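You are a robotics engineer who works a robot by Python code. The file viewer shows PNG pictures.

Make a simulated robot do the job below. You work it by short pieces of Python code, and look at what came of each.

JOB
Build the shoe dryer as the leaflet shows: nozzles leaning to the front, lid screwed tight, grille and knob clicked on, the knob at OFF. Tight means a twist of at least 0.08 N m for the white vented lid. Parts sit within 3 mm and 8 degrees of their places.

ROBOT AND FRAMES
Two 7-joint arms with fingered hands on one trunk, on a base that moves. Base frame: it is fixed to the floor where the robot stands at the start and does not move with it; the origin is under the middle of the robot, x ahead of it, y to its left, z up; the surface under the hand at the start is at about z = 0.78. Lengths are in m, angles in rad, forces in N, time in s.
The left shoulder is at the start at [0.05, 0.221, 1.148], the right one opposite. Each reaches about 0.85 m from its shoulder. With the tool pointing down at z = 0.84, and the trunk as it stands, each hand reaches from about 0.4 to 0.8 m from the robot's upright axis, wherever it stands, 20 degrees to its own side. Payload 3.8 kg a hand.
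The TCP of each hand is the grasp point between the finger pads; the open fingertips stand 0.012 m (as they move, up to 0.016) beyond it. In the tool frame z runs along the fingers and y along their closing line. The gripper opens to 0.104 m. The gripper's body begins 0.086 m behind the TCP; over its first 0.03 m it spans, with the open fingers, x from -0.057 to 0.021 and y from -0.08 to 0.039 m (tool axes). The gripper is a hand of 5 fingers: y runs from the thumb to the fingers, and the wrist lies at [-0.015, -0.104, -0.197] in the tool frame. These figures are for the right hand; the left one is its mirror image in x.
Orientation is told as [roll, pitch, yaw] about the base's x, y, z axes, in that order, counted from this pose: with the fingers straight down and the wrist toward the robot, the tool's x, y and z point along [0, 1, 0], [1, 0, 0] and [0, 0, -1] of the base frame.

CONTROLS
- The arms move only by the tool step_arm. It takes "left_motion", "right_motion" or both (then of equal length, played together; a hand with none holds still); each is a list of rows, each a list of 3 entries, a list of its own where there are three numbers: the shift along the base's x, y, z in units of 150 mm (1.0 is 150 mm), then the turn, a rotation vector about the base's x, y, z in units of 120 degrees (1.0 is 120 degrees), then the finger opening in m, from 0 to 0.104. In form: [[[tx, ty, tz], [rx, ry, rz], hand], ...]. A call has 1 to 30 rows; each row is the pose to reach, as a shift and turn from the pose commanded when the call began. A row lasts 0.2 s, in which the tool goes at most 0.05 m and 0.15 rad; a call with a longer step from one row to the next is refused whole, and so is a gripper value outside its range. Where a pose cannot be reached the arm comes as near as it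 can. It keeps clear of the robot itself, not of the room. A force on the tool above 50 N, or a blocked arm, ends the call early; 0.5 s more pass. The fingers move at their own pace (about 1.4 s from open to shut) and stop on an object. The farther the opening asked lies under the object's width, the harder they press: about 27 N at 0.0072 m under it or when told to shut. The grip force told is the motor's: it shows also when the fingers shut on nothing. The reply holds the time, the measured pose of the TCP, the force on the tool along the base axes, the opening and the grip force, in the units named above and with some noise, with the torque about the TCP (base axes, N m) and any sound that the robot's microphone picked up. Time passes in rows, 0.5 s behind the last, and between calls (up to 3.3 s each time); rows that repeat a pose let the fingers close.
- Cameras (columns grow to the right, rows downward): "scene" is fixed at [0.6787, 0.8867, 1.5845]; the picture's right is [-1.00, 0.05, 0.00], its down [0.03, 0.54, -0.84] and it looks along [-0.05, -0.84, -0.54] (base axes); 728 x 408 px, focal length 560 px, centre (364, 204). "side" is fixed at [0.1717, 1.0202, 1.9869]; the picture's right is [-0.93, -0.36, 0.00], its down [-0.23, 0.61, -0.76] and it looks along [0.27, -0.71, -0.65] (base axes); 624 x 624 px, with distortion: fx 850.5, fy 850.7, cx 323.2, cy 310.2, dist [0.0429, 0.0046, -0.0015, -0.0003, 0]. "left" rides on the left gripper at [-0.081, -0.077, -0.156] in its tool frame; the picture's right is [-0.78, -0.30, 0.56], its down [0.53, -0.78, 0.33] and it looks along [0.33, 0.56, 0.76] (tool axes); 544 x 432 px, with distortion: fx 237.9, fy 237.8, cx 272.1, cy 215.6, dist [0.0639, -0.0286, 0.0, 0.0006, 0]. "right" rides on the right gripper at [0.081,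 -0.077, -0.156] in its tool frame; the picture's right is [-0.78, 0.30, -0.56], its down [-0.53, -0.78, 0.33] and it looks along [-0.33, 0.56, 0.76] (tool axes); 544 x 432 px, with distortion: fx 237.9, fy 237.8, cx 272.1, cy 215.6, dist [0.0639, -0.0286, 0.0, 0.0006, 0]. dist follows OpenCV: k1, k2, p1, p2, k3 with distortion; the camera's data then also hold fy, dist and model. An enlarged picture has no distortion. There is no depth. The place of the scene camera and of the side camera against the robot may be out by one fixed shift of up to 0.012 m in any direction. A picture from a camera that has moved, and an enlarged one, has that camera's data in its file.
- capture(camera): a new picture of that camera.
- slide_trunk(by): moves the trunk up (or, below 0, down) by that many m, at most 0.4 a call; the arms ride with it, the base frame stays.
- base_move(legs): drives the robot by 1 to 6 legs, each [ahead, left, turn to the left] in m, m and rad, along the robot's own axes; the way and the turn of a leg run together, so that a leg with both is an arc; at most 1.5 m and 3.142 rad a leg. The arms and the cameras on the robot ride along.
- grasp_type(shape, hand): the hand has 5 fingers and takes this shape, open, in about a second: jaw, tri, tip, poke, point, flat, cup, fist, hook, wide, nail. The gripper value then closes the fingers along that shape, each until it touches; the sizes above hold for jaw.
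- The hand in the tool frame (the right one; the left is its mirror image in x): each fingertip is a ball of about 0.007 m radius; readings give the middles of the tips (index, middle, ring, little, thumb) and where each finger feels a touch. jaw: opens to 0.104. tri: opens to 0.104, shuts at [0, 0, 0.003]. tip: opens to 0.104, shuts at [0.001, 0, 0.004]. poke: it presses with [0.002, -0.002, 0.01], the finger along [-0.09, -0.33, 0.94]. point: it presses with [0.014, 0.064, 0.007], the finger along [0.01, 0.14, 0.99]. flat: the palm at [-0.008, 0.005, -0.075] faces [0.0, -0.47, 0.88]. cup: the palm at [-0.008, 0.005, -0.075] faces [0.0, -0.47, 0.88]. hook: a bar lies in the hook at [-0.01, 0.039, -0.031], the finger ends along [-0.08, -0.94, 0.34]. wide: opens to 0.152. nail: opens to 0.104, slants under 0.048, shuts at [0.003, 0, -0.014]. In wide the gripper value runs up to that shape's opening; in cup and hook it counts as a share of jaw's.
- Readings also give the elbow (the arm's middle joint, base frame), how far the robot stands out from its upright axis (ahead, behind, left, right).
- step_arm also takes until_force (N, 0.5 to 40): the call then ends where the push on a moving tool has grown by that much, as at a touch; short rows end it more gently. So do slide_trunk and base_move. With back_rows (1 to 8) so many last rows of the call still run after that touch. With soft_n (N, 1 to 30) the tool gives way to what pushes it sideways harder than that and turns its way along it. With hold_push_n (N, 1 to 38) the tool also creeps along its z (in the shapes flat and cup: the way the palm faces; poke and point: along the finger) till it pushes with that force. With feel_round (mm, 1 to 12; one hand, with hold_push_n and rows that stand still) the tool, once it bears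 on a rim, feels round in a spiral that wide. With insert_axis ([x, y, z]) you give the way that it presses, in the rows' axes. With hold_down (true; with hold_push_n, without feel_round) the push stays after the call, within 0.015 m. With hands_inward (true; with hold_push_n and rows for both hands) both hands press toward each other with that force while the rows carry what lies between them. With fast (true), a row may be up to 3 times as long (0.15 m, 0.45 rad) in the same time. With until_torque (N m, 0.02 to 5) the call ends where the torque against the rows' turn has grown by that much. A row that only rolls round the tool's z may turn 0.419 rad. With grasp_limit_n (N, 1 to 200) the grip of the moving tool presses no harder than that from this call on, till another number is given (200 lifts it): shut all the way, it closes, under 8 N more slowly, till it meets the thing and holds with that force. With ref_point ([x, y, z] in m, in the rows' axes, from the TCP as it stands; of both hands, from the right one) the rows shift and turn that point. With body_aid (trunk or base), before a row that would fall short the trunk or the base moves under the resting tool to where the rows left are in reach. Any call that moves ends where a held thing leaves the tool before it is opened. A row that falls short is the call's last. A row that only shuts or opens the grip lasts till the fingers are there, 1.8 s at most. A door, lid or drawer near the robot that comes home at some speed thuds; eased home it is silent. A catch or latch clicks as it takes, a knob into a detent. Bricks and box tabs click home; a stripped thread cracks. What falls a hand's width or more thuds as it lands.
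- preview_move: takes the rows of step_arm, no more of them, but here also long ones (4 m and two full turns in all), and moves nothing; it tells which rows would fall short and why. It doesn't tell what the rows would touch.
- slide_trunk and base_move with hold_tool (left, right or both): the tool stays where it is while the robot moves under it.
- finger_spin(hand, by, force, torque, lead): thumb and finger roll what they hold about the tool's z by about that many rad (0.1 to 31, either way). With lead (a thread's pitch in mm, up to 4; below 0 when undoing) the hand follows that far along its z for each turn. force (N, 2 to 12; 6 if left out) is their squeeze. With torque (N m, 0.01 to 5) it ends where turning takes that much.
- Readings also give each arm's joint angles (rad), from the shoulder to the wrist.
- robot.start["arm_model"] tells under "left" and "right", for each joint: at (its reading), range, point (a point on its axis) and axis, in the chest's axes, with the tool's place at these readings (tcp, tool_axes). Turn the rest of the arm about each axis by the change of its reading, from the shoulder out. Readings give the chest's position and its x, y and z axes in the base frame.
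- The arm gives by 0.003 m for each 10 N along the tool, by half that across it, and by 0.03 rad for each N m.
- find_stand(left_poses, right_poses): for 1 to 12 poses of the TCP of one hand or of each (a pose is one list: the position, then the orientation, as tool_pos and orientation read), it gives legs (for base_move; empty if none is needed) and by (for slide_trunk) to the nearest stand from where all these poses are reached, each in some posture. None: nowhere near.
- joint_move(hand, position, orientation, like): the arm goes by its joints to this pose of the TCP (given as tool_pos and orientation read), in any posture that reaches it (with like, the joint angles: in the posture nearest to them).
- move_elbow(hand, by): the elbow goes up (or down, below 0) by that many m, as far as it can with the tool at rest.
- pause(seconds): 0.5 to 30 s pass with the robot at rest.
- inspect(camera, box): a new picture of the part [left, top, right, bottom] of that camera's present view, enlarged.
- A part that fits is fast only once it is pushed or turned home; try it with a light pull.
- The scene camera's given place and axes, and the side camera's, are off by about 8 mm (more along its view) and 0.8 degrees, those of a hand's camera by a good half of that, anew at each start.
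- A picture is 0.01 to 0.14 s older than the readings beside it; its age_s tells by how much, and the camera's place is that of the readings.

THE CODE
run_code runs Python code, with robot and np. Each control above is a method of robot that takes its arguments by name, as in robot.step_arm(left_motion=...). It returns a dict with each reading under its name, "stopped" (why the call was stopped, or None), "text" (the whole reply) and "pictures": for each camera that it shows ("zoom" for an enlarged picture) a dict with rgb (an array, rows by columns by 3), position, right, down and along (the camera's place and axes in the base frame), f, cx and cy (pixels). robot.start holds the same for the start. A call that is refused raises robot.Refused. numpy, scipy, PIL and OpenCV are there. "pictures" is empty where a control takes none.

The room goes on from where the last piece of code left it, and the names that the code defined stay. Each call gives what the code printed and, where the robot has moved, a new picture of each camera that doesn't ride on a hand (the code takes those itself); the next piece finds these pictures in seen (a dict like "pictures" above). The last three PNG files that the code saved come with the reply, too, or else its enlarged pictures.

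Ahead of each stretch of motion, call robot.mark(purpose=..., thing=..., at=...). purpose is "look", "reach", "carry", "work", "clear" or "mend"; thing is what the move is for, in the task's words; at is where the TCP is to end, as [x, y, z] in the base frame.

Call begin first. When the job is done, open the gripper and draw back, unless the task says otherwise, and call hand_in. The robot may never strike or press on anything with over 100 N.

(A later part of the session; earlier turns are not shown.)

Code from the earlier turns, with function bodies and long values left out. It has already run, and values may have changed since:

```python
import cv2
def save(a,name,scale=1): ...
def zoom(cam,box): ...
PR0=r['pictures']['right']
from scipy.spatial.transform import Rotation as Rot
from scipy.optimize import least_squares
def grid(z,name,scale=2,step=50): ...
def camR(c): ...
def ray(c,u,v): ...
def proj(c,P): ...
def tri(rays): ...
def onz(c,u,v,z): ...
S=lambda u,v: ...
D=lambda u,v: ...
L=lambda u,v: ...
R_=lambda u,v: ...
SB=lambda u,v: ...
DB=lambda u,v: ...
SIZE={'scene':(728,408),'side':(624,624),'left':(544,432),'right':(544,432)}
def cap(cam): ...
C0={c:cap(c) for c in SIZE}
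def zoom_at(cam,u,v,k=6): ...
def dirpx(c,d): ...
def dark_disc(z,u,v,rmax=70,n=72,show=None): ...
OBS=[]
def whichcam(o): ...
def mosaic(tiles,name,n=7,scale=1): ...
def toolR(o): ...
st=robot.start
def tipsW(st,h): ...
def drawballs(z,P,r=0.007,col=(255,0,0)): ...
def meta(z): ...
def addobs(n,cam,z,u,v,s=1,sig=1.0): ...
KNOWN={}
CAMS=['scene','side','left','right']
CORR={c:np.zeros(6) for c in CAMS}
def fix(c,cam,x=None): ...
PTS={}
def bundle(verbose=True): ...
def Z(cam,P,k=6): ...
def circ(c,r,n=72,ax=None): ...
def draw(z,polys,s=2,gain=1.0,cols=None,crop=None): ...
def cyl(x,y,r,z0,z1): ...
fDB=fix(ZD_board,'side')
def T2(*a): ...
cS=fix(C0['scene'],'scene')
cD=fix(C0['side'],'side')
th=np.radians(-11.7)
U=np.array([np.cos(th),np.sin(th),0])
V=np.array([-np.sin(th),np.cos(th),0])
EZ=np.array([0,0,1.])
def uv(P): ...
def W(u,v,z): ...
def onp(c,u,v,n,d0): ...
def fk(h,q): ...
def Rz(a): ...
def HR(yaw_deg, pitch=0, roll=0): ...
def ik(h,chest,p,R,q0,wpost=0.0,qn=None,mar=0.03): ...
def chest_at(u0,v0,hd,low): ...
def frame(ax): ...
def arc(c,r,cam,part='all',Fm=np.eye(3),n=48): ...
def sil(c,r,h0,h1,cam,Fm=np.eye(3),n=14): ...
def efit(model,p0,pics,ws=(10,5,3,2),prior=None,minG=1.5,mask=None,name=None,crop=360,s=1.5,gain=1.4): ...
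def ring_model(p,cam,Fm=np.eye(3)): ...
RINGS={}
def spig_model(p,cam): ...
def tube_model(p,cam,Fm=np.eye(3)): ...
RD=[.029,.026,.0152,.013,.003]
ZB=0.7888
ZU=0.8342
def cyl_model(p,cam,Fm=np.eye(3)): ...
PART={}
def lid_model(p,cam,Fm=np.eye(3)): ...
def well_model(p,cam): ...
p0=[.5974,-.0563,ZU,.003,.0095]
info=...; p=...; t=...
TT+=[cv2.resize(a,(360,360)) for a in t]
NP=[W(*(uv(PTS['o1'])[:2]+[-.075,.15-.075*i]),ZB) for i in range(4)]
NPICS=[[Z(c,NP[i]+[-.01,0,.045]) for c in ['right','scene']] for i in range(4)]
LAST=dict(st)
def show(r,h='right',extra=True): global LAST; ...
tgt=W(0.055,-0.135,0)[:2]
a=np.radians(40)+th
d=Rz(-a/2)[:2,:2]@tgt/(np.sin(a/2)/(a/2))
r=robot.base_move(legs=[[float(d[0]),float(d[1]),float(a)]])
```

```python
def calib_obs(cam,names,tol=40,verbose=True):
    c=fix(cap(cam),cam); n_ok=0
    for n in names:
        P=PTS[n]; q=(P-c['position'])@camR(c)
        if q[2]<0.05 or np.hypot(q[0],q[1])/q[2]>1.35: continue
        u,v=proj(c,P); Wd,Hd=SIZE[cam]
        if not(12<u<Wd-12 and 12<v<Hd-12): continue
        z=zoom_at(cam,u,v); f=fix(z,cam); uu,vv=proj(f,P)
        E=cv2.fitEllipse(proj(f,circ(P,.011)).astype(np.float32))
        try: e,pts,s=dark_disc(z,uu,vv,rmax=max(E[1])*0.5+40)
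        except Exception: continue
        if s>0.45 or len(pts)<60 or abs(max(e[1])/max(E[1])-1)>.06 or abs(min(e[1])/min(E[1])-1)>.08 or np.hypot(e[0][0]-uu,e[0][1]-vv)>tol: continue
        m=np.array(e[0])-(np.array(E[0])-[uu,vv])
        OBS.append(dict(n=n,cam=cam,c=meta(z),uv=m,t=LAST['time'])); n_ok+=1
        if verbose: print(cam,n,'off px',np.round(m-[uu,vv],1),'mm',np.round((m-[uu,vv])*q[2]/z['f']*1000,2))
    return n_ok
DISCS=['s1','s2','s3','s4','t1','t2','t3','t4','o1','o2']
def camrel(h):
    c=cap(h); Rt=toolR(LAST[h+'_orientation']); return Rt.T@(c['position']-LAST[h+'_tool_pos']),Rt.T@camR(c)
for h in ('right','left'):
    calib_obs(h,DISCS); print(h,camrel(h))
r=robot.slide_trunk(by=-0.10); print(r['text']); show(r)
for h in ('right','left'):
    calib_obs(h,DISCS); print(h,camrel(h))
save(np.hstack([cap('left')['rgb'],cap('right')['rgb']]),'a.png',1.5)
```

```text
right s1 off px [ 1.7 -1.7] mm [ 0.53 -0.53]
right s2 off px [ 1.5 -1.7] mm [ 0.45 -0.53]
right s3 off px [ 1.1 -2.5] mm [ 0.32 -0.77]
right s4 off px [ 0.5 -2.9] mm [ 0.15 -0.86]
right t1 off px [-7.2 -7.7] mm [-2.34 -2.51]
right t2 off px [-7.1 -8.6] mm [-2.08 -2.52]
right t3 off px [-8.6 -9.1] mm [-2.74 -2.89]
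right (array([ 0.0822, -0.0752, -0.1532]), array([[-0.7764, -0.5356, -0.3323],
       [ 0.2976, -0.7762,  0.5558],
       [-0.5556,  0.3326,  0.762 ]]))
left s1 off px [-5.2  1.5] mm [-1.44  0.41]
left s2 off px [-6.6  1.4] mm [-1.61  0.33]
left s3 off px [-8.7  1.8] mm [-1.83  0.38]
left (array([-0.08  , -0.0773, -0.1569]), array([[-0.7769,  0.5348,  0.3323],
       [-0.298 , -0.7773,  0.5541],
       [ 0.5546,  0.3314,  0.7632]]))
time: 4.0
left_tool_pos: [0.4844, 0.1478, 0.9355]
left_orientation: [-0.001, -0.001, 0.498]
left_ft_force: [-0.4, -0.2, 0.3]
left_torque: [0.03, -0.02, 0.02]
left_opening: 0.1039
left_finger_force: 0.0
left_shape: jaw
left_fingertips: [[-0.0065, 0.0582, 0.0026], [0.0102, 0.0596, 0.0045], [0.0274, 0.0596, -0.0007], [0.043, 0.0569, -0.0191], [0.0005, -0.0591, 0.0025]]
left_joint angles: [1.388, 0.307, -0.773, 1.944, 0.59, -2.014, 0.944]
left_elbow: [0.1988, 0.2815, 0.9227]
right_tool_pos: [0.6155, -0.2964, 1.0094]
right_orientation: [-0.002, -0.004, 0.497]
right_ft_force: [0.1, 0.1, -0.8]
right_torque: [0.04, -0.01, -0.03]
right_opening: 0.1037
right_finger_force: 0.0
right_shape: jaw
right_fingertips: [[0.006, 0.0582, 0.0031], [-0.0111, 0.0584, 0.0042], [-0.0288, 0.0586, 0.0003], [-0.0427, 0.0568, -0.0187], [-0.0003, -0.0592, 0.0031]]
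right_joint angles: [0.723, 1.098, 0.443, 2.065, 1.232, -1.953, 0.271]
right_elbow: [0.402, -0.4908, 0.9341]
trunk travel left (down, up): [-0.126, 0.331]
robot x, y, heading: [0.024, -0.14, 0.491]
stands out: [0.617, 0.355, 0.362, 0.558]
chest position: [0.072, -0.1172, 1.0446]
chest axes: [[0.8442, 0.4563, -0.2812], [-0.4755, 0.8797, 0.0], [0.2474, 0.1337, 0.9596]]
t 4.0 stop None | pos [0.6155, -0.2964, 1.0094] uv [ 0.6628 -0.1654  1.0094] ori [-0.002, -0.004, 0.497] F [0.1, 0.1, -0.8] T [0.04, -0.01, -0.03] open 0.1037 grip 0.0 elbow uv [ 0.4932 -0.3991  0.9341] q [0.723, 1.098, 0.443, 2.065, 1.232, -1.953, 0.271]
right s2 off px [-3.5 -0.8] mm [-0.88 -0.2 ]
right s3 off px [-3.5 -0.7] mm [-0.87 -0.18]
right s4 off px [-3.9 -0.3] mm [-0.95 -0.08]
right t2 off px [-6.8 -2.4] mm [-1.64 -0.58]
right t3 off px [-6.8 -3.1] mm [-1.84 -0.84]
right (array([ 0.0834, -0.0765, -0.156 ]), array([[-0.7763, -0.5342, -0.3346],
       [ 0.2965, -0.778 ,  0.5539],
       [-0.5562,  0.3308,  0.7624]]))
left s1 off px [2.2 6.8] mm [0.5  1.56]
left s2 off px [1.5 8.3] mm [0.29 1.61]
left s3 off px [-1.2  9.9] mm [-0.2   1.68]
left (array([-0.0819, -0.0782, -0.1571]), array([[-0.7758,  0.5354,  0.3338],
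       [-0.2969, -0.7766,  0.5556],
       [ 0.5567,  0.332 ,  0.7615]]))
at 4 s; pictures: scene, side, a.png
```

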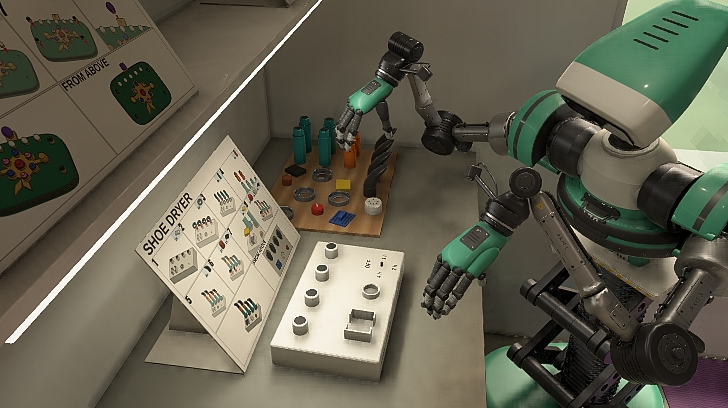

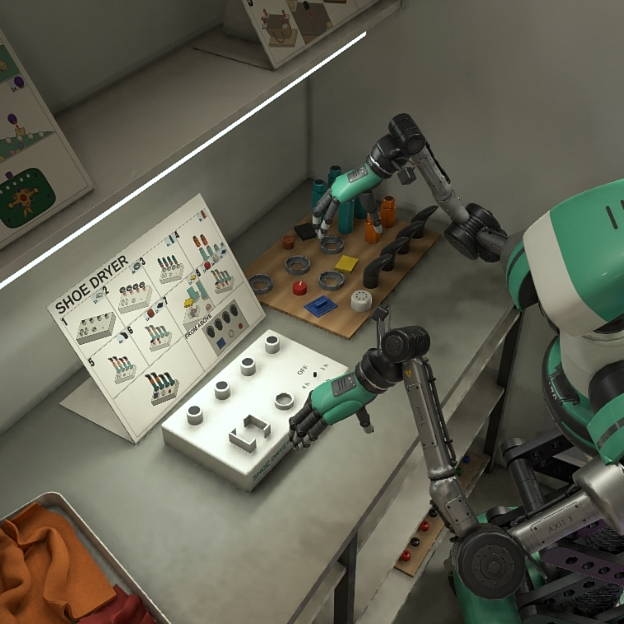

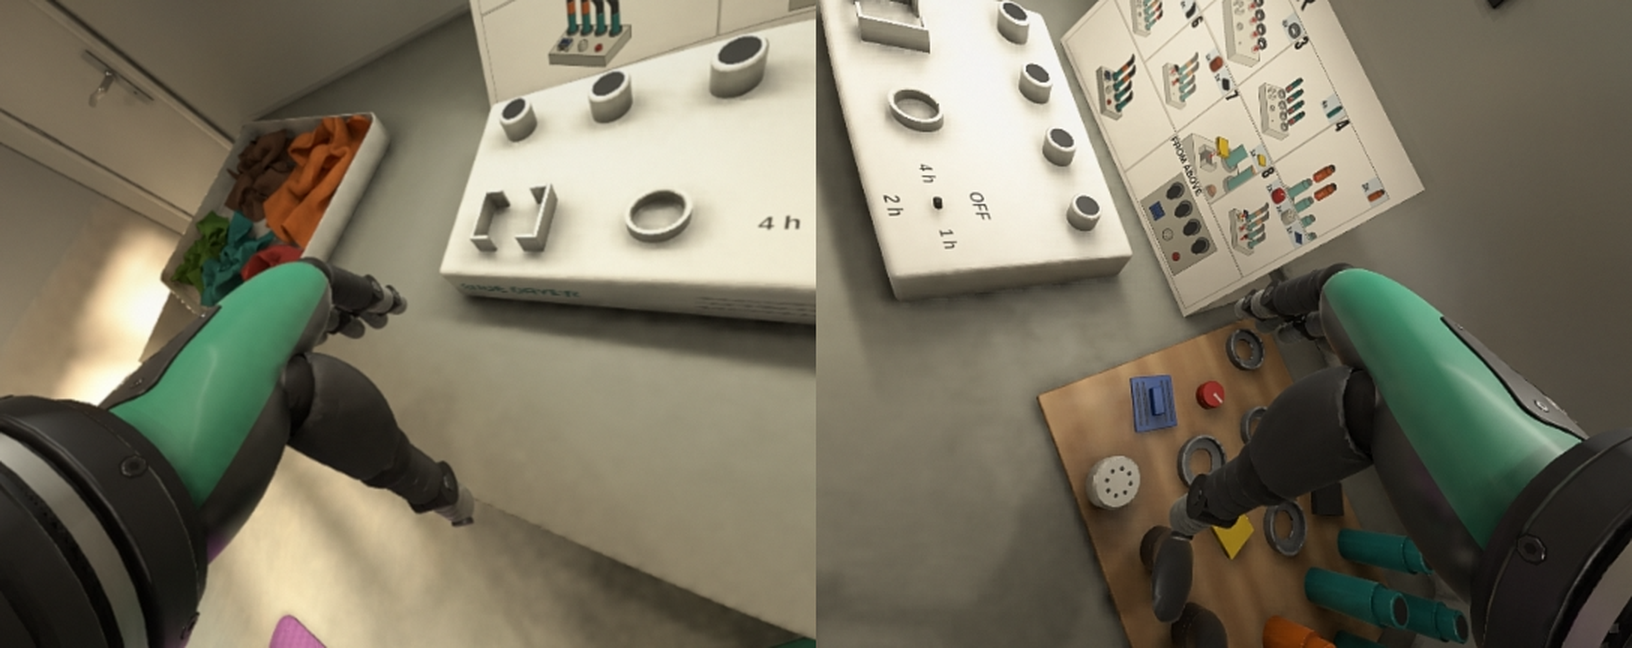

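```python
r=robot.grasp_type(shape='tri',hand='right'); show(r); print(r['right_fingertips'])
for h in ('right',):
    calib_obs(h,DISCS); print(h,camrel(h)[0])
from scipy.sparse import lil_matrix
def shotkey(o): return (o['cam'],)+tuple(o['c']['position'])+tuple(o['c']['along'])
SHOT={}
def bundle(verbose=True):
    names=sorted({o['n'] for o in OBS}); shots=sorted({shotkey(o) for o in OBS if o['cam'] in('left','right')})
    for n in names:
        if n not in PTS: PTS[n]=tri([ray(fix(o['c'],o['cam']),*o['uv']) for o in OBS if o['n']==n])[0]
    x0=np.concatenate([CORR[c] for c in CAMS]+[PTS[n] for n in names]+[SHOT.get(s,np.zeros(6)) for s in shots]); ix={n:24+3*i for i,n in enumerate(names)}
    o0=24+3*len(names); sx={s:o0+6*i for i,s in enumerate(shots)}
    RC=np.array([camR(o['c']) for o in OBS]);PC=np.array([o['c']['position'] for o in OBS]);Fo=np.array([o['c']['f'] for o in OBS]);CC=np.array([[o['c']['cx'],o['c']['cy']] for o in OBS]);UVo=np.array([o['uv'] for o in OBS]);SG=np.array([o.get('sig',0.4) for o in OBS])
    ci=np.array([6*CAMS.index(o['cam']) for o in OBS])[:,None]+np.arange(6); pi=np.array([ix[o['n']] for o in OBS])[:,None]+np.arange(3)
    hs=np.array([shotkey(o) in sx for o in OBS]); si=np.array([sx.get(shotkey(o),0) for o in OBS])[:,None]+np.arange(6)
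    def res(x):
        k=x[ci]+x[si]*hs[:,None]
        q=np.einsum('nji,nj->ni',RC,x[pi]-PC)-k[:,:3]; q=Rot.from_rotvec(k[:,3:]).inv().apply(q)
        r=list(((q[:,:2]/q[:,2:]*Fo[:,None]+CC-UVo)/SG[:,None]).ravel())
        for i,c in enumerate(CAMS): r+=list(x[6*i:6*i+6]/([.01,.01,.014,.01,.01,.01] if i<2 else [.003,.003,.004,.005,.005,.005]))
        r+=list((x[o0:].reshape(-1,6)/SHOTSIG).ravel())
        for n,(p,s) in KNOWN.items():
            if n in ix: r+=list((x[ix[n]:ix[n]+3]-p)/s)
        for g in (['s1','s2','s3','s4'],['t1','t2','t3','t4'],['o1','o2'],['g1','g2','g3','g4'],['trA','trB','trC','trD']):
            z=np.array([x[ix[n]+2] for n in g]); r+=list((z-z.mean())/0.0001)
        s=np.array([x[ix[n]:ix[n]+3] for n in ['s1','s2','s3','s4']])
        r+=list((s[0]-2*s[1]+s[2])/.0001)+list((s[1]-2*s[2]+s[3])/.0001)
        r.append((x[ix['t1']+2]-x[ix['o1']+2]-0.035)/.0002)
        return np.array(r)
    sol=least_squares(res,x0,loss='soft_l1',f_scale=2,x_scale=0.001); x=sol.x
    for i,c in enumerate(CAMS): CORR[c]=x[6*i:6*i+6]
    for s in shots: SHOT[s]=x[sx[s]:sx[s]+6]
    sd=np.sqrt(np.diag(np.linalg.inv(sol.jac.T@sol.jac)))
    old=dict(PTS)
    for n in names: PTS[n]=x[ix[n]:ix[n]+3]
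    if verbose:
        for c in CAMS: print(c,CORR[c])
        for s in shots: print(s[0],np.round(SHOT[s]*1000,2))
        for n in ['s1','s4','t3','o1','lid','km']: print(n,PTS[n],'moved',(PTS[n]-old[n])*1000,'sd',sd[ix[n]:ix[n]+3]*1000)
        r=res(x); print('rms',np.sqrt(np.mean(r**2)),[(o['n'],o['cam'],np.round(r[2*i:2*i+2],1)) for i,o in enumerate(OBS) if np.abs(r[2*i:2*i+2]).max()>2.5])
SHOTSIG=np.array([.0007]*3+[.0015]*3)
bundle()
z=Z('scene',np.array(r['right_tool_pos'])+[0,0,.04],5); save(draw(z,[circ(p,.007) for p in tipsW(r,'right')],s=1.5,gain=1.5),'a.png')
z=Z('side',np.array(r['right_tool_pos'])+[0,0,.04],5); save(draw(z,[circ(p,.007) for p in tipsW(r,'right')],s=1.5,gain=1.5),'b.png')
```

```text
t 4.9 stop None | pos [0.6154, -0.2945, 1.0087] uv [ 0.6623 -0.1636  1.0087] ori [-0.001, 0.001, 0.496] F [0.0, 0.1, 0.1] T [0.03, -0.01, -0.02] open 0.1022 grip 0.0 elbow uv [ 0.4932 -0.3991  0.9341] q [0.721, 1.094, 0.442, 2.065, 1.23, -1.953, 0.271]
[[0.0084, 0.0586, 0.003], [-0.0088, 0.0582, 0.0036], [-0.0248, -0.0072, -0.0523], [-0.0371, -0.0091, -0.0558], [-0.0003, -0.0592, 0.0031]]
right s2 off px [ 4.7 -0.9] mm [ 1.2  -0.23]
right s3 off px [ 3.6 -1.3] mm [ 0.89 -0.33]
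right s4 off px [ 2.3 -1.5] mm [ 0.57 -0.37]
right t2 off px [-4.4 -0.8] mm [-1.05 -0.18]
right t3 off px [-4.4 -0.1] mm [-1.19 -0.04]
right [ 0.0815 -0.0764 -0.1548]
scene [-0.0014 -0.0138  0.0092  0.0015 -0.0051 -0.0103]
side [-0.0026 -0.0049 -0.0012 -0.0006  0.0047  0.0002]
left [-0.0025 -0.0006 -0.0049  0.0045  0.0004  0.0035]
right [-0.0008 -0.0023 -0.0021 -0.0034 -0.004  -0.0016]
left [-0.67 -0.28 -0.36  0.8  -0.57 -0.59]
left [0.51 0.08 0.02 0.05 0.66 0.65]
left [ 0.    0.17  0.2  -0.47 -0.05  0.24]
right [-0.19 -0.32  0.51 -0.11  0.08  0.46]
right [ 0.27 -0.16  0.31 -0.06  0.3   0.92]
right [-0.24  0.25  0.06  0.68 -1.29 -1.28]
right [ 0.13  0.11 -1.2  -0.82  0.47 -0.29]
s1 [0.759  0.1245 0.8576] moved [-0.2594  0.2988 -0.8927] sd [1.2426 1.1372 1.1399]
s4 [ 0.7029 -0.0971  0.8576] moved [-0.4253  0.2004 -0.8731] sd [0.9905 0.8346 1.1236]
t3 [ 0.7853 -0.6826  0.8977] moved [-0.5289 -0.0118 -1.4322] sd [1.5705 1.8599 1.3195]
o1 [ 0.6518 -0.5796  0.8626] moved [-0.6594 -0.0318 -1.0282] sd [1.1945 1.3746 1.293 ]
lid [ 0.5974 -0.3362  0.8162] moved [-0.7208  0.1143 -0.7629] sd [0.8975 0.8844 1.2154]
km [ 0.741  -0.3351  0.8047] moved [-0.6428  0.072  -1.2179] sd [1.2094 1.0753 1.3915]
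rms 0.39382235500982654 []
at 5 s; pictures: scene, side, a.png, b.png
```

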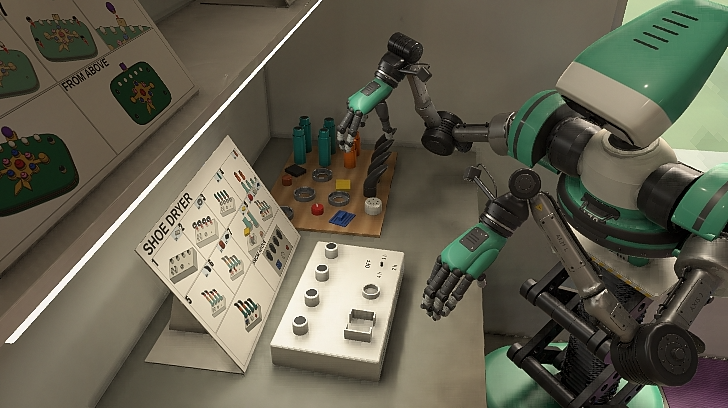

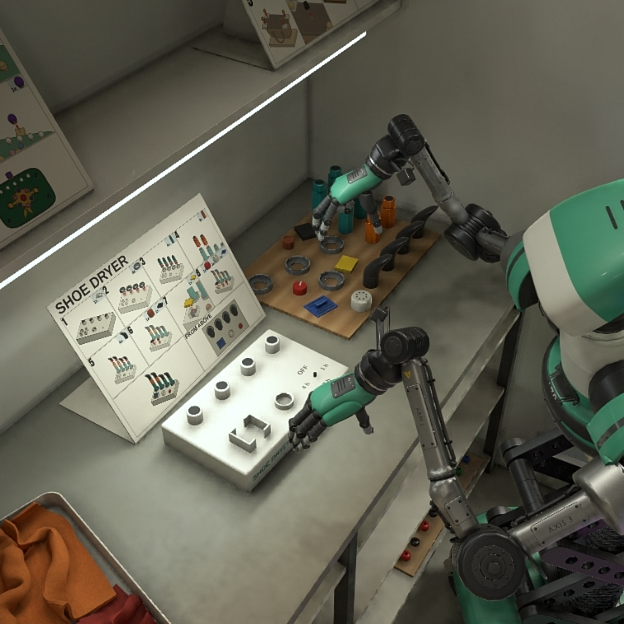

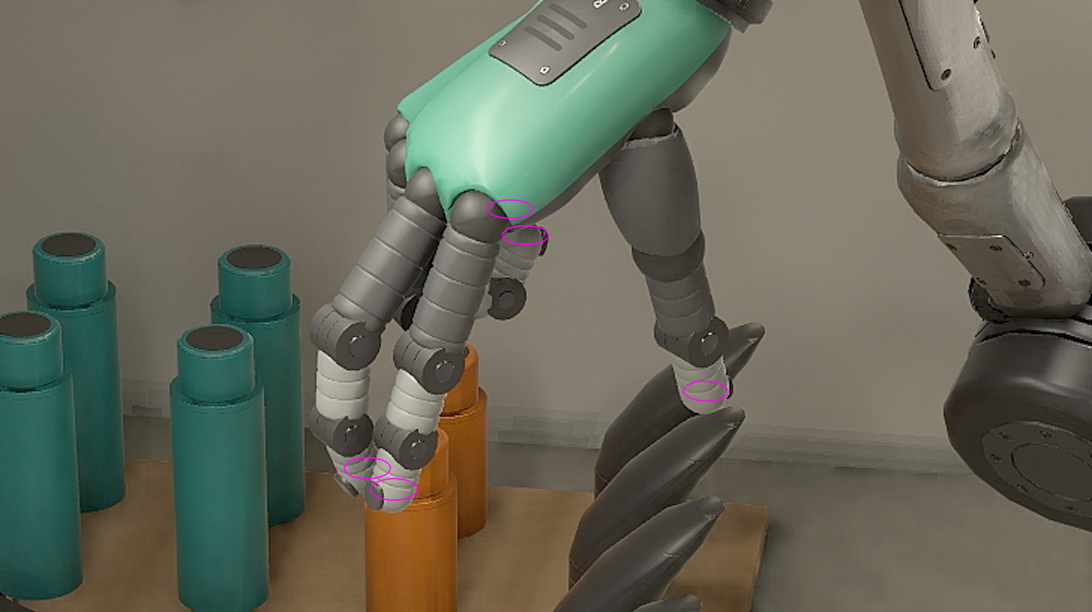

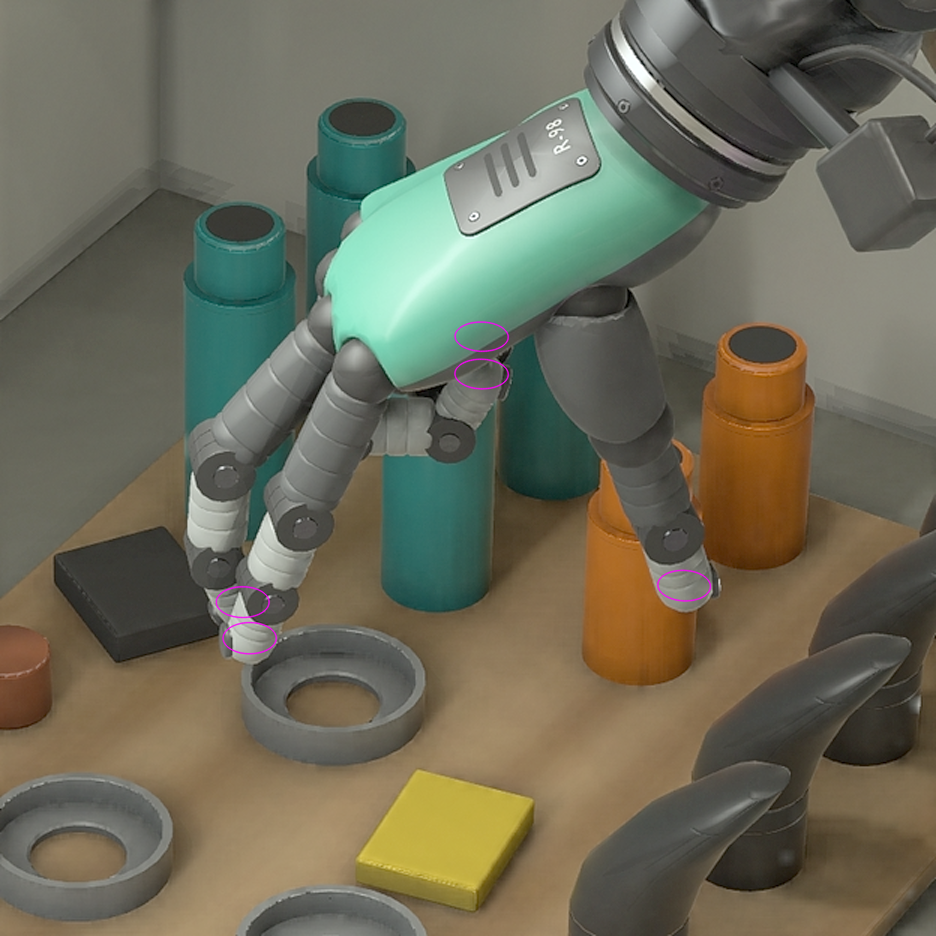

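```python
pR=np.array([0.6155,-0.2957,1.009]); RR=toolR([0,0,0.496])
za=Z('scene',np.array(r['right_tool_pos'])+[0,0,.04],5);zb=Z('side',np.array(r['right_tool_pos'])+[0,0,.04],5)
J={'iM':((478,215),(360,368)),'iP':((431,365),(298,522)),'iD':((410,447),(265,600)),'mM':((422,190),(325,315)),'mP':((345,338),(222,470)),'rM':((400,160),(330,270)),'lM':((400,135),(352,225)),'rD':((497,298),(447,435)),'tI':((690,340),(670,535)),'tM':((668,255),(640,445)),'tB':((640,135),(592,300)),'it':((393,490),(250,638)),'tt':((704,390),(684,586))}
for n,(a,b) in J.items():
    P,e=T2((za,*a,1.5),(zb,*b,1.5)); print(n,RR.T@(P-pR),e)
def handcaps(o,shape='tri'):
    t=o/2+0.007; k=(0.104-o)/0.104; C=[]
    def finger(M,x):
        M=np.array(M);T=np.array([x,t,0.004]); Pp=np.array([(M[0]+x)/2,0.058-0.026*k,-0.036+0.003*k]); Dd=np.array([x,0.062-0.042*k,-0.012])
        return [(M,Pp,.009),(Pp,Dd,.009),(Dd,T,.0075)]
    def curled(M,P_,D_,T): return [(np.array(M),np.array(P_),.009),(np.array(P_),np.array(D_),.009),(np.array(D_),np.array(T),.008)]
    C+=finger([.011,.024,-.072],.0084 if shape=='tri' else 0.001)
    C+=finger([-.009,.030,-.073],-.0088) if shape=='tri' else curled([-.009,.03,-.073],[-.009,.03,-.032],[-.009,.003,-.034],[-.009,-.007,-.052])
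    C+=curled([-.028,.026,-.077],[-.028,.028,-.036],[-.026,.003,-.037],[-.025,-.007,-.052])+curled([-.045,.018,-.083],[-.043,.022,-.045],[-.04,.0,-.043],[-.037,-.009,-.056])
    tB=np.array([0,-.036,-.095]);tM=np.array([0,-.05+.02*k,-.045]);tI=np.array([0,-.056+.04*k,-.015])
    C+=[(tB,(tB+2*tM)/3,.015),(tB,tM,.011),(tM,tI,.010),(tI,np.array([0,-t,.003]),.008)]
    for x in (.008,-.008,-.025,-.041): C.append((np.array([x,.014,-.087]),np.array([x,-.04,-.122]),.016))
    C.append((np.array([-.015,-.062,-.143]),np.array([-.015,-.08,-.165]),.043)); C.append((np.array([-.05,-.104,-.197]),np.array([.02,-.104,-.197]),.04))
    C.append((np.array([.086,-.085,-.168]),np.array([.03,-.08,-.165]),.026))
    return C
def handballs(o,shape='tri'):
    B=[]
    for a,b,r_ in handcaps(o,shape):
        for s in np.linspace(0,1,max(2,int(np.linalg.norm(b-a)/(r_*.6))+1)): B.append([*(a+s*(b-a)),r_])
    return np.array(B)
def drawhand(z,p,R,o,shape='tri',s=1.5):
    im=draw(z,[],s=s,gain=1.5)
    for b in handballs(o,shape):
        P=p+R@b[:3]; u,v=proj(z,P)*s; cv2.circle(im,(int(u),int(v)),int(s*z['f']*b[3]/((P-z['position'])@z['along'])),(255,0,255),1)
    return im
save(drawhand(Z('scene',pR+[-.02,0,.09],3),pR,RR,.103),'a.png');save(drawhand(Z('side',pR+[-.02,0,.09],3.5),pR,RR,.103),'b.png')
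```

```text
iM [ 0.0119  0.031  -0.0803] [0.1 0.1]
iP [ 0.0123  0.047  -0.0352] [0.8 0.8]
iD [ 0.0136  0.0555 -0.0114] [0.1 0.1]
mM [-0.0119  0.0365 -0.0808] [0.4 0.4]
mP [-0.0086  0.0643 -0.0393] [1.1 1.1]
rM [-0.0318  0.0325 -0.0819] [0.1 0.1]
lM [-0.0481  0.0239 -0.0834] [1.3 1.3]
rD [-0.0265  0.0015 -0.0316] [0. 0.]
tI [-0.001  -0.0542 -0.0134] [1.2 1.2]
tM [ 0.0007 -0.0444 -0.0446] [1.7 1.7]
tB [ 0.0031 -0.0303 -0.0896] [0.3 0.3]
it [0.0085 0.0587 0.0043] [0. 0.]
tt [ 0.0001 -0.0589  0.0038] [0.3 0.3]
at 5 s; pictures: a.png, b.png
```

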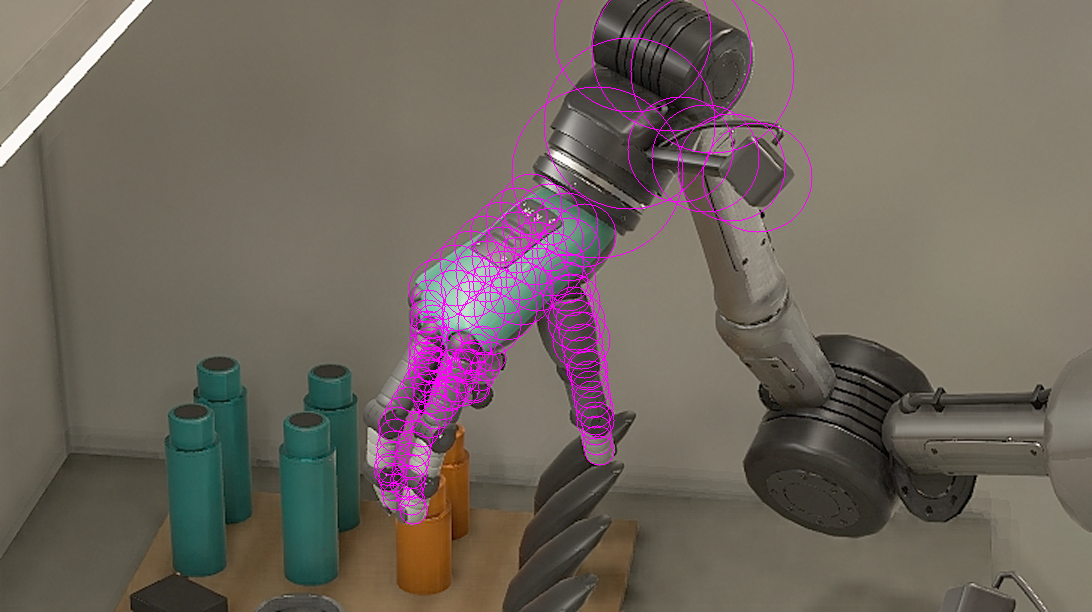

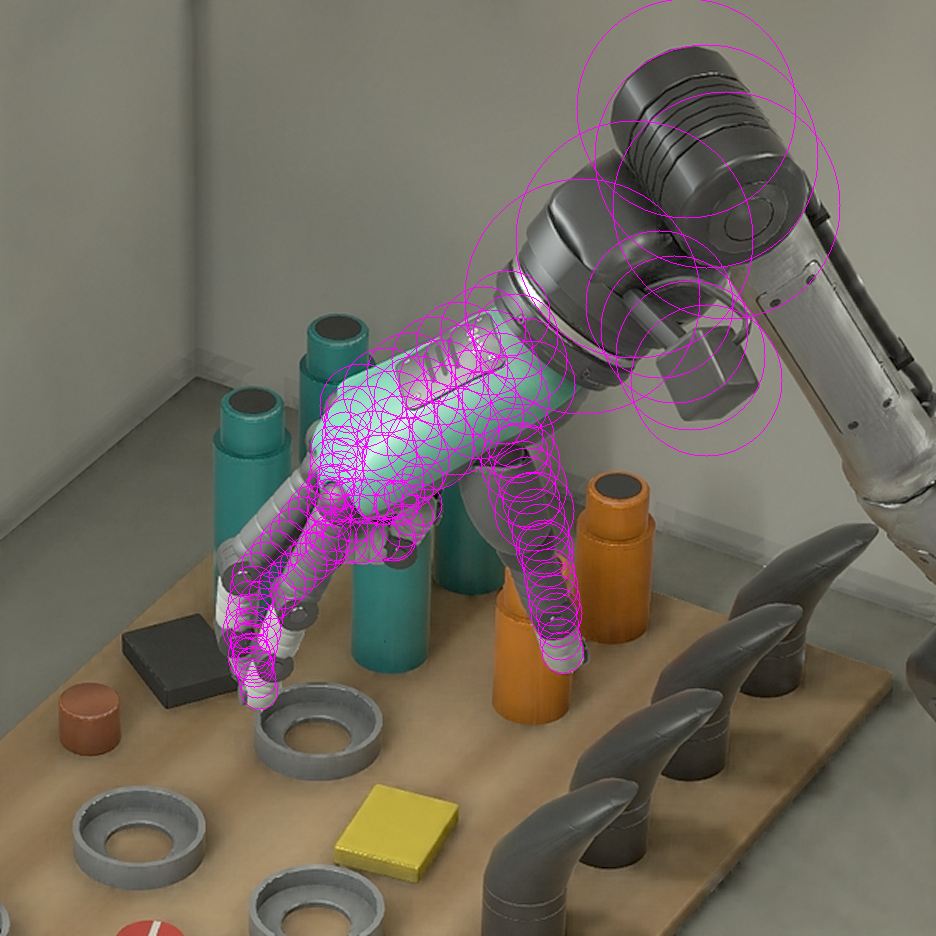

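```python
from scipy.spatial.transform import Slerp
def handcaps(o,shape='tri'):
    t=o/2+0.007; k=(0.104-o)/0.104; A=np.array; C=[]
    def chain(ps,rs): return [(A(ps[i]),A(ps[i+1]),rs[i]) for i in range(len(rs))]
    C+=chain([[.011,.031,-.08],[.010,.047-.012*k,-.035],[.009,.056-.036*k,-.012],[.0084 if shape=='tri' else .001,t,.004]],[.009,.009,.0075])
    if shape=='tri': C+=chain([[-.011,.036,-.081],[-.01,.064-.02*k,-.039],[-.009,.063-.04*k,-.013],[-.0088,t,.004]],[.009,.009,.0075])
    else: C+=chain([[-.011,.036,-.081],[-.01,.031,-.031],[-.009,.003,-.031],[-.009,-.007,-.05]],[.009,.009,.008])
    C+=chain([[-.031,.032,-.082],[-.029,.028,-.034],[-.0265,.0015,-.032],[-.025,-.007,-.052]],[.009,.009,.008])+chain([[-.048,.024,-.084],[-.044,.02,-.04],[-.04,-.002,-.038],[-.037,-.009,-.056]],[.009,.009,.008])
    tB=A([.002,-.031,-.088]);tM=A([0,-.045+.018*k,-.045]);tI=A([0,-.055+.04*k,-.014])
    C+=[(tB,(tB+3*tM)/4,.0145),(tB,tM,.011),(tM,tI,.010),(tI,A([0,-t,.003]),.008)]
    for x in (.009,-.008,-.025,-.042): C.append((A([x,.02,-.09]),A([x*.7-.005,-.04,-.122]),.014))
    C.append((A([-.015,-.068,-.15]),A([-.015,-.08,-.165]),.04)); C.append((A([-.04,-.104,-.197]),A([.01,-.104,-.197]),.04))
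    C.append((A([.082,-.078,-.157]),A([.03,-.08,-.165]),.024))
    return C
OBJ={}   # name -> list of vertical cylinders (x,y,r,z0,z1)
def set_tube(n,c,Hs): OBJ[n]=[(c[0],c[1],.018,c[2],c[2]+Hs),(c[0],c[1],.0145,c[2],c[2]+Hs+.02)]
def set_noz(n,c,dirv):
    OBJ[n]=[(c[0],c[1],.018,c[2],c[2]+.035)]+[(c[0]+dirv[0]*a,c[1]+dirv[1]*a,r_,c[2]+z0,c[2]+z1) for a,r_,z0,z1 in [(.004,.019,.035,.05),(.012,.018,.05,.062),(.021,.016,.062,.074),(.031,.013,.074,.085),(.041,.009,.085,.096)]]
def set_box(n,c,ang,L,Wd,H):
    d=np.array([np.cos(ang),np.sin(ang)]);e=np.array([-d[1],d[0]])
    OBJ[n]=[(*(c[:2]+d*a*(L/2-.008)+e*b*(Wd/2-.008)),.009,c[2],c[2]+H) for a in (-1,-.33,.33,1) for b in (-1,0,1)]
ZB=0.7878;ZU=0.8333
for n in ['t1','t2','t3','t4']: set_tube(n,[*PTS[n][:2],ZB],.09)
for n in ['o1','o2']: set_tube(n,[*PTS[n][:2],ZB],.055)
for n in ['s1','s2','s3','s4']: OBJ[n]=[(*PTS[n][:2],.0145,ZU,ZU+.024)]
for i in range(4): set_noz('n%d'%(i+1),NP[i]-.007*U-[0,0,.001],-U)
for n,p in RINGS.items(): OBJ['ring'+n]=[(p[0],p[1],.029,ZB,ZB+.013)]
OBJ['knob']=[(.7415,-.3346,.016,ZB,ZB+.018)];OBJ['cart']=[(.8296,-.4805,.014,ZB,ZB+.022)];OBJ['lid']=[(.5976,-.3362,.022,ZB,ZB+.028)]
OBJ['well']=[(.6244,.03,.018,ZU,ZU+.012)];OBJ['shaft']=[(.5967,-.056,.003,ZU,ZU+.01)]
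set_box('yel',np.array([.674,-.458,ZB]),np.radians(89),.049,.04,.01);set_box('blk',np.array([.81,-.5455,ZB]),np.radians(135.5),.049,.04,.011);set_box('grille',np.array([.6785,-.301,ZB]),np.radians(61.4),.056,.048,.014);set_box('tray',np.array([.649,.127,ZU]),np.radians(75.8),.056,.048,.023)
LF=[np.array(p) for p in ([0.7811,-0.2359,0.78],[0.8618,0.176,0.78],[0.9264,-0.2676,1.0452])]
UC=(PTS['s1']+PTS['s4'])/2; uy=np.arctan2(*(PTS['s1']-PTS['s4'])[1::-1])-np.pi/2; UU=np.array([np.cos(uy),np.sin(uy),0]);UV_=np.array([-np.sin(uy),np.cos(uy),0]); print('unit yaw',np.degrees(uy))
def sdist(P,r_,skip=()):
    out={}
    for n,cs in OBJ.items():
        if n in skip: continue
        c=np.array(cs); dr=np.hypot(P[:,None,0]-c[:,0],P[:,None,1]-c[:,1])-c[:,2]; dz=np.maximum(c[:,3]-P[:,None,2],P[:,None,2]-c[:,4])
        out[n]=(np.hypot(np.maximum(dr,0),np.maximum(dz,0))+np.minimum(np.maximum(dr,dz),0)-r_[:,None]).min()
    u=P@U;v=P@V; box=lambda a,b,c_:(np.linalg.norm(np.maximum(np.stack([a,b,c_],1),0),axis=1)+np.minimum(np.max([a,b,c_],0),0)-r_).min()
    out['wall']=(v+.605-r_).min();out['back']=(1.048-u-r_).min();out['shelf']=box(.75-u,0*u-1,1.28-P[:,2]);out['table']=box(.378-u,0*u-1,P[:,2]-.78)
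    if 'board' not in skip: out['board']=box(.62-u,v+.10,P[:,2]-ZB)
    if 'unit' not in skip: q=P-UC; out['unit']=box(np.abs(q@UU+.06)-.10,np.abs(q@UV_)-.157,P[:,2]-ZU)
    e1=LF[1]-LF[0];l1=np.linalg.norm(e1);e1/=l1;e2=LF[2]-LF[0];e2-=e1*(e2@e1);l2=np.linalg.norm(e2);e2/=l2;q=P-LF[0]
    out['leaflet']=box(np.abs(q@e1-l1/2)-l1/2,np.abs(q@e2-l2/2)-l2/2,np.abs(q@np.cross(e1,e2))-.003)
    return out
SHAPE={'right':'tri','left':'jaw'}; HELD=None
def clearance(rows,skip=(),held=None,top=4,sub=3):
    best={}
    for i in range(len(rows)):
      for s in (np.arange(1,sub+1)/sub if i else [1]):
        p,R,o=rows[i]
        if s<1: p=rows[i-1][0]*(1-s)+p*s; o=rows[i-1][2]*(1-s)+o*s
        B=handballs(o,SHAPE['right'])
        if held is not None: B=np.vstack([B,held])
        for n,d in sdist(p+B[:,:3]@R.T,B[:,3],skip).items():
            if d<best.get(n,(9,))[0]: best[n]=(d,i)
    return [(n,round(d*1000,1),i) for n,(d,i) in sorted(best.items(),key=lambda a:a[1][0])[:top]]
CMD={'right':[pR.copy(),RR.copy(),.104],'left':[np.array([.4847,.1478,.9353]),toolR([0,0,.497]),.104]}
def plan(start,wps,v=0.042,w=0.13,blend=0.05,n=None,ease=(1.5,2.0)):
    K=[start]+[list(x) for x in wps]
    for i in range(1,len(K)):
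        K[i]=[np.array(K[i][0],float) if K[i][0] is not None else K[i-1][0],K[i][1] if K[i][1] is not None else K[i-1][1],K[i][2] if K[i][2] is not None else K[i-1][2]]
    Rs=K[0][1]; X=np.array([[*k[0],*Rot.from_matrix(k[1]@Rs.T).as_rotvec(),k[2]] for k in K])
    D=[X[0]]
    for i in range(1,len(X)-1):
        la=np.linalg.norm(X[i,:3]-X[i-1,:3])+1e-9;lb=np.linalg.norm(X[i+1,:3]-X[i,:3])+1e-9
        bl=blend[i-1] if np.ndim(blend) else blend
        a=X[i]+(X[i-1]-X[i])*min(.5,bl/la);b=X[i]+(X[i+1]-X[i])*min(.5,bl/lb)
        D+=[(1-t)**2*a+2*t*(1-t)*X[i]+t*t*b for t in np.linspace(0,1,12)]
    D=np.array(D+[X[-1]]); dd=np.diff(D,axis=0)
    c=np.concatenate([[0],np.cumsum(np.max([np.linalg.norm(dd[:,:3],axis=1)/v,np.linalg.norm(dd[:,3:6],axis=1)/w,np.abs(dd[:,6])/.018],0)+1e-9)])
    N=n or max(1,int(np.ceil(c[-1]+sum(ease)/2)))
    t=(np.arange(N*20)+.5)/20; sp=np.minimum(1,np.minimum(t/max(ease[0],1e-6),(N-t)/max(ease[1],1e-6))); s=np.cumsum(sp)[19::20]; s=s/s[-1]*c[-1]
    Y=np.stack([np.interp(s,c,D[:,j]) for j in range(7)],1)
    return [[y[:3],Rot.from_rotvec(y[3:6]).as_matrix()@Rs,float(np.clip(y[6],0,.104))] for y in Y]
def torows(h,rows):
    p,R,_=CMD[h]; return [[((a-p)/.15).tolist(),(Rot.from_matrix(b@R.T).as_rotvec()/np.radians(120)).tolist(),float(o)] for a,b,o in rows]
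def prev(rows,h='right'): return robot.preview_move(**{h+'_motion':torows(h,rows)})['text'].split('\n')[0]
def chest(r=None): r=r or LAST; return np.array(r['chest position']),np.array(r['chest axes']).T
def simarm(rows,h='right'):
    q=np.array(LAST[h+'_joint angles']);out=[]
    for p,R,o in rows:
        q,e,pts=ik(h,chest(),p,R,q,mar=0.0); out.append([*uv(pts[3]),np.linalg.norm(pts[5]-pts[1]),e,*q])
    return np.array(out)
LOG=[]
def run(rows=None,left=None,quiet=False,**kw):
    a={}
    if rows is not None: a['right_motion']=torows('right',rows)
    if left is not None: a['left_motion']=torows('left',left)
    r=robot.step_arm(**a,**kw); global LAST
    for h,rw in (('right',rows),('left',left)):
        if rw is None: continue
        m=np.array(r[h+'_tool_pos'])
        if r['stopped'] is None and not ({'hold_push_n','soft_n'}&set(kw)): CMD[h]=[rw[-1][0].copy(),rw[-1][1].copy(),rw[-1][2]]
        else: CMD[h]=[m,toolR(r[h+'_orientation']),rw[-1][2]]; print('   resynced',h)
        LOG.append((h,r['time'],CMD[h][0].copy(),m))
        show(r,h); print('   meas-cmd mm',np.round((m-CMD[h][0])*1000,1),'rot',np.round(Rot.from_matrix(toolR(r[h+'_orientation'])@CMD[h][1].T).as_rotvec(),3))
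    return r
def fitring(P,cams,**k):
    return efit(lambda p,c:ring_model([*p,*RD],c),P,[Z(c,np.array(P)+[0,0,.006]) for c in cams],ws=(6,4,3,2),**k)
for n in 'CABD':
    p,info,t=fitring([*RINGS[n][:2],ZB],['scene','side'] if n!='D' else ['side','right'],prior=[.01,.01,.0001]); print(n,p,info); RINGS[n][:3]=p
for n,yaws in (('C',(-20,-10,0,10,20)),('A',(-10,0,10,20)),('D',(-10,0,10,20)),('B',(-20,0,20,40,50,60))):
    for y in yaws:
        P=np.array([*RINGS[n][:2],.8005]); print(n,y,clearance([[P+[0,0,dz],HR(y),.072] for dz in (.12,.08,.04,.02,0)],skip=('ring'+n,'board','table')))
```

```text
unit yaw -14.198438120549449
C [ 0.6857 -0.3876  0.7878] (0.24, 281, 290)
A [ 0.7778 -0.4126  0.7877] (0.24, 279, 289)
B [ 0.7323 -0.5149  0.7874] (0.23, 262, 285)
D [ 0.8307 -0.3188  0.7877] (0.46, 243, 276)
C -20 [('table', np.float64(9.0), 4), ('ringA', np.float64(15.5), 4), ('yel', np.float64(23.0), 4), ('lid', np.float64(27.3), 4)]
C -10 [('table', np.float64(9.0), 4), ('ringA', np.float64(14.7), 4), ('lid', np.float64(28.1), 4), ('yel', np.float64(29.4), 4)]
C 0 [('table', np.float64(9.0), 4), ('ringA', np.float64(11.7), 4), ('n1', np.float64(27.5), 4), ('knob', np.float64(29.8), 4)]
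C 10 [('table', np.float64(9.0), 4), ('ringA', np.float64(11.3), 4), ('n1', np.float64(22.2), 4), ('knob', np.float64(22.3), 4)]
C 20 [('table', np.float64(9.0), 4), ('ringA', np.float64(13.5), 4), ('knob', np.float64(15.6), 4), ('n1', np.float64(18.5), 4)]
A -10 [('table', np.float64(9.0), 4), ('ringC', np.float64(15.3), 4), ('cart', np.float64(18.8), 4), ('knob', np.float64(37.2), 4)]
A 0 [('table', np.float64(9.0), 4), ('ringC', np.float64(14.9), 4), ('cart', np.float64(26.1), 4), ('knob', np.float64(44.3), 4)]
A 10 [('table', np.float64(9.0), 4), ('ringC', np.float64(17.0), 4), ('cart', np.float64(30.9), 4), ('yel', np.float64(40.3), 4)]
A 20 [('table', np.float64(9.0), 4), ('ringC', np.float64(21.0), 4), ('cart', np.float64(29.6), 4), ('yel', np.float64(37.1), 4)]
D -10 [('table', np.float64(9.0), 4), ('knob', np.float64(33.6), 4), ('ringA', np.float64(45.0), 4), ('leaflet', np.float64(50.7), 4)]
D 0 [('table', np.float64(9.0), 4), ('knob', np.float64(28.3), 4), ('ringA', np.float64(46.3), 4), ('leaflet', np.float64(49.0), 2)]
D 10 [('table', np.float64(9.0), 4), ('knob', np.float64(24.7), 4), ('leaflet', np.float64(45.7), 2), ('ringA', np.float64(48.9), 4)]
D 20 [('table', np.float64(9.0), 4), ('knob', np.float64(23.1), 4), ('leaflet', np.float64(39.0), 0), ('ringA', np.float64(50.9), 4)]
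B -20 [('t2', np.float64(-0.4), 4), ('yel', np.float64(3.3), 4), ('blk', np.float64(3.8), 4), ('table', np.float64(9.0), 4)]
B 0 [('blk', np.float64(1.9), 4), ('t2', np.float64(7.3), 4), ('table', np.float64(9.0), 4), ('yel', np.float64(14.8), 4)]
B 20 [('table', np.float64(9.0), 4), ('blk', np.float64(9.6), 4), ('t2', np.float64(13.0), 4), ('yel', np.float64(29.6), 4)]
B 40 [('table', np.float64(9.0), 4), ('t2', np.float64(12.8), 4), ('blk', np.float64(22.3), 4), ('cart', np.float64(28.4), 4)]
B 50 [('table', np.float64(9.0), 4), ('t2', np.float64(12.8), 4), ('blk', np.float64(29.5), 4), ('cart', np.float64(29.6), 4)]
B 60 [('table', np.float64(9.0), 4), ('t2', np.float64(13.7), 4), ('ringA', np.float64(30.6), 4), ('blk', np.float64(33.3), 4)]
at 5 s; pictures: 288_zoom.png, 290_zoom.png, 292_zoom.png
```

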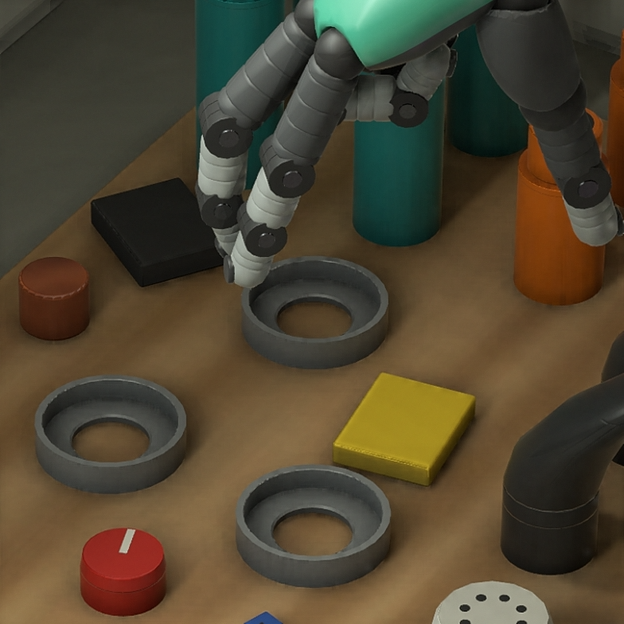

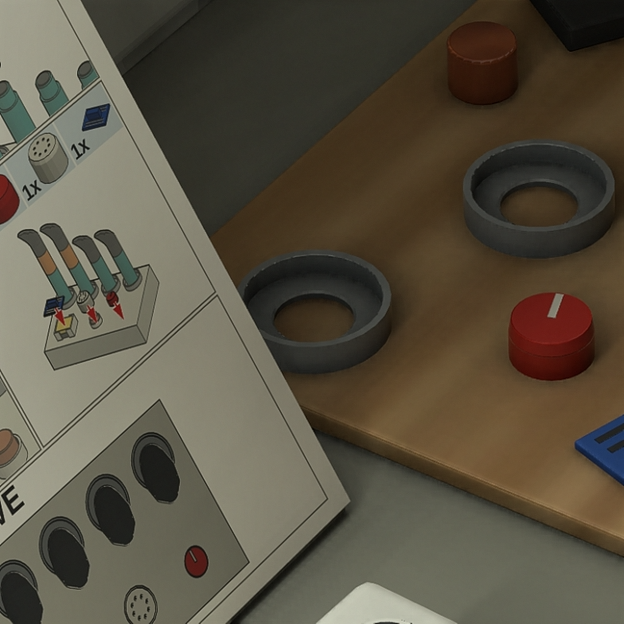

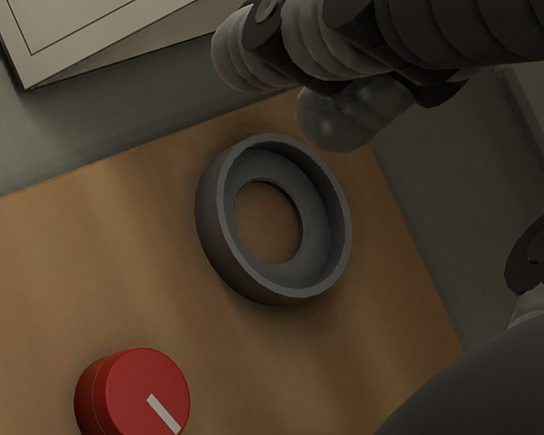

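```python
CAMT={'right':(np.array([.0822,-.0765,-.1555]),np.array([[-0.7764,-0.535,-0.333],[0.297,-0.777,0.555],[-0.556,0.332,0.762]])),'left':(np.array([-.081,-.0775,-.1565]),np.array([[-0.7764,0.535,0.333],[-0.297,-0.777,0.555],[0.556,0.332,0.762]]))}
def camat(h,p,R):
    c=dict(C0[h]);c['position']=p+R@CAMT[h][0];c['right'],c['down'],c['along']=(R@CAMT[h][1]).T;return c
key=np.array([PTS['s1'],PTS['s4'],PTS['s1']+[0,0,.22],PTS['s4']+[0,0,.17],[.649,.127,.84],PTS['shaft']])
for (u,v,z,y,pt) in [(0.33,0.42,0.97,-10,-25),(0.33,0.40,0.95,0,-30),(0.34,0.40,0.95,5,-40)]:
    p,R=W(u,v,z),HR(y,pt); print((u,v,z,y,pt),np.round(proj(camat('left',p,R),key)).tolist())
    rows=plan(CMD['left'],[(p,R,.06)]); print(len(rows),prev(rows,'left'),np.round(simarm(rows,'left')[-1],2))
    wr=p+R@np.array([.015,-.104,-.197]); print('  in side cam: wrist',proj(cD,wr),'tcp',proj(cD,p),'scene',proj(cS,wr),proj(cS,p))
P=np.array([*RINGS['A'][:2],.8008])
rows=plan(CMD['right'],[(P+[0,0,.08],HR(20),.072),(P+[0,0,.03],None,None)]); print(len(rows),prev(rows),clearance(rows)); print(np.round(simarm(rows),2))
```

```text
(0.33, 0.42, 0.97, -10, -25) [[322.0, 144.0], [415.0, 68.0], [260.0, 53.0], [379.0, -22.0], [356.0, 156.0], [454.0, 79.0]]
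10 every row is in reach [-0.04  0.34  0.87  0.42  0.    0.87  0.74  0.08  1.87  1.47 -1.46 -0.42]
  in side cam: wrist [439.7218 555.3699] tcp [336.0712 529.1594] scene [712.148  337.9599] [537.2348 367.3891]
(0.33, 0.4, 0.95, 0, -30) [[348.0, 139.0], [466.0, 55.0], [286.0, 39.0], [428.0, -49.0], [379.0, 153.0], [508.0, 70.0]]
9 every row is in reach [-0.08  0.31  0.84  0.36  0.    0.61  0.76  0.17  2.11  1.33 -1.24 -0.25]
  in side cam: wrist [467.1472 548.3879] tcp [343.2356 527.4943] scene [702.1747 330.4568] [533.5683 366.0866]
(0.34, 0.4, 0.95, 5, -40) [[384.0, 157.0], [524.0, 71.0], [322.0, 59.0], [477.0, -32.0], [415.0, 173.0], [572.0, 86.0]]
9 every row is in reach [-0.11  0.3   0.84  0.34  0.    0.42  0.81  0.2   2.19  1.3  -0.92 -0.2 ]
  in side cam: wrist [476.1176 556.7872] tcp [337.3483 524.349 ] scene [695.6195 340.0259] [526.5242 365.2134]
9 every row is in reach [('ringA', np.float64(22.1), 8), ('board', np.float64(31.5), 8), ('ringC', np.float64(31.6), 8), ('table', np.float64(39.3), 8)]
[[ 0.49 -0.4   0.93  0.37  0.    0.7   1.07  0.46  2.05  1.19 -1.95  0.25]
 [ 0.49 -0.39  0.91  0.39  0.    0.66  1.03  0.48  2.    1.09 -1.92  0.19]
 [ 0.49 -0.39  0.9   0.4   0.    0.62  1.01  0.49  1.92  1.02 -1.86  0.14]
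 [ 0.48 -0.39  0.9   0.42  0.    0.59  1.    0.49  1.84  0.95 -1.78  0.11]
 [ 0.48 -0.4   0.9   0.45  0.    0.57  1.01  0.46  1.74  0.91 -1.69  0.09]
 [ 0.48 -0.4   0.9   0.47  0.    0.58  1.03  0.41  1.63  0.88 -1.6   0.08]
 [ 0.48 -0.4   0.9   0.49  0.    0.57  1.02  0.37  1.54  0.85 -1.5   0.07]
 [ 0.47 -0.39  0.89  0.49  0.    0.53  0.97  0.39  1.53  0.82 -1.46  0.05]
 [ 0.47 -0.39  0.88  0.49  0.    0.51  0.95  0.4   1.53  0.8  -1.44  0.04]]
at 5 s; pictures: scene, side
```

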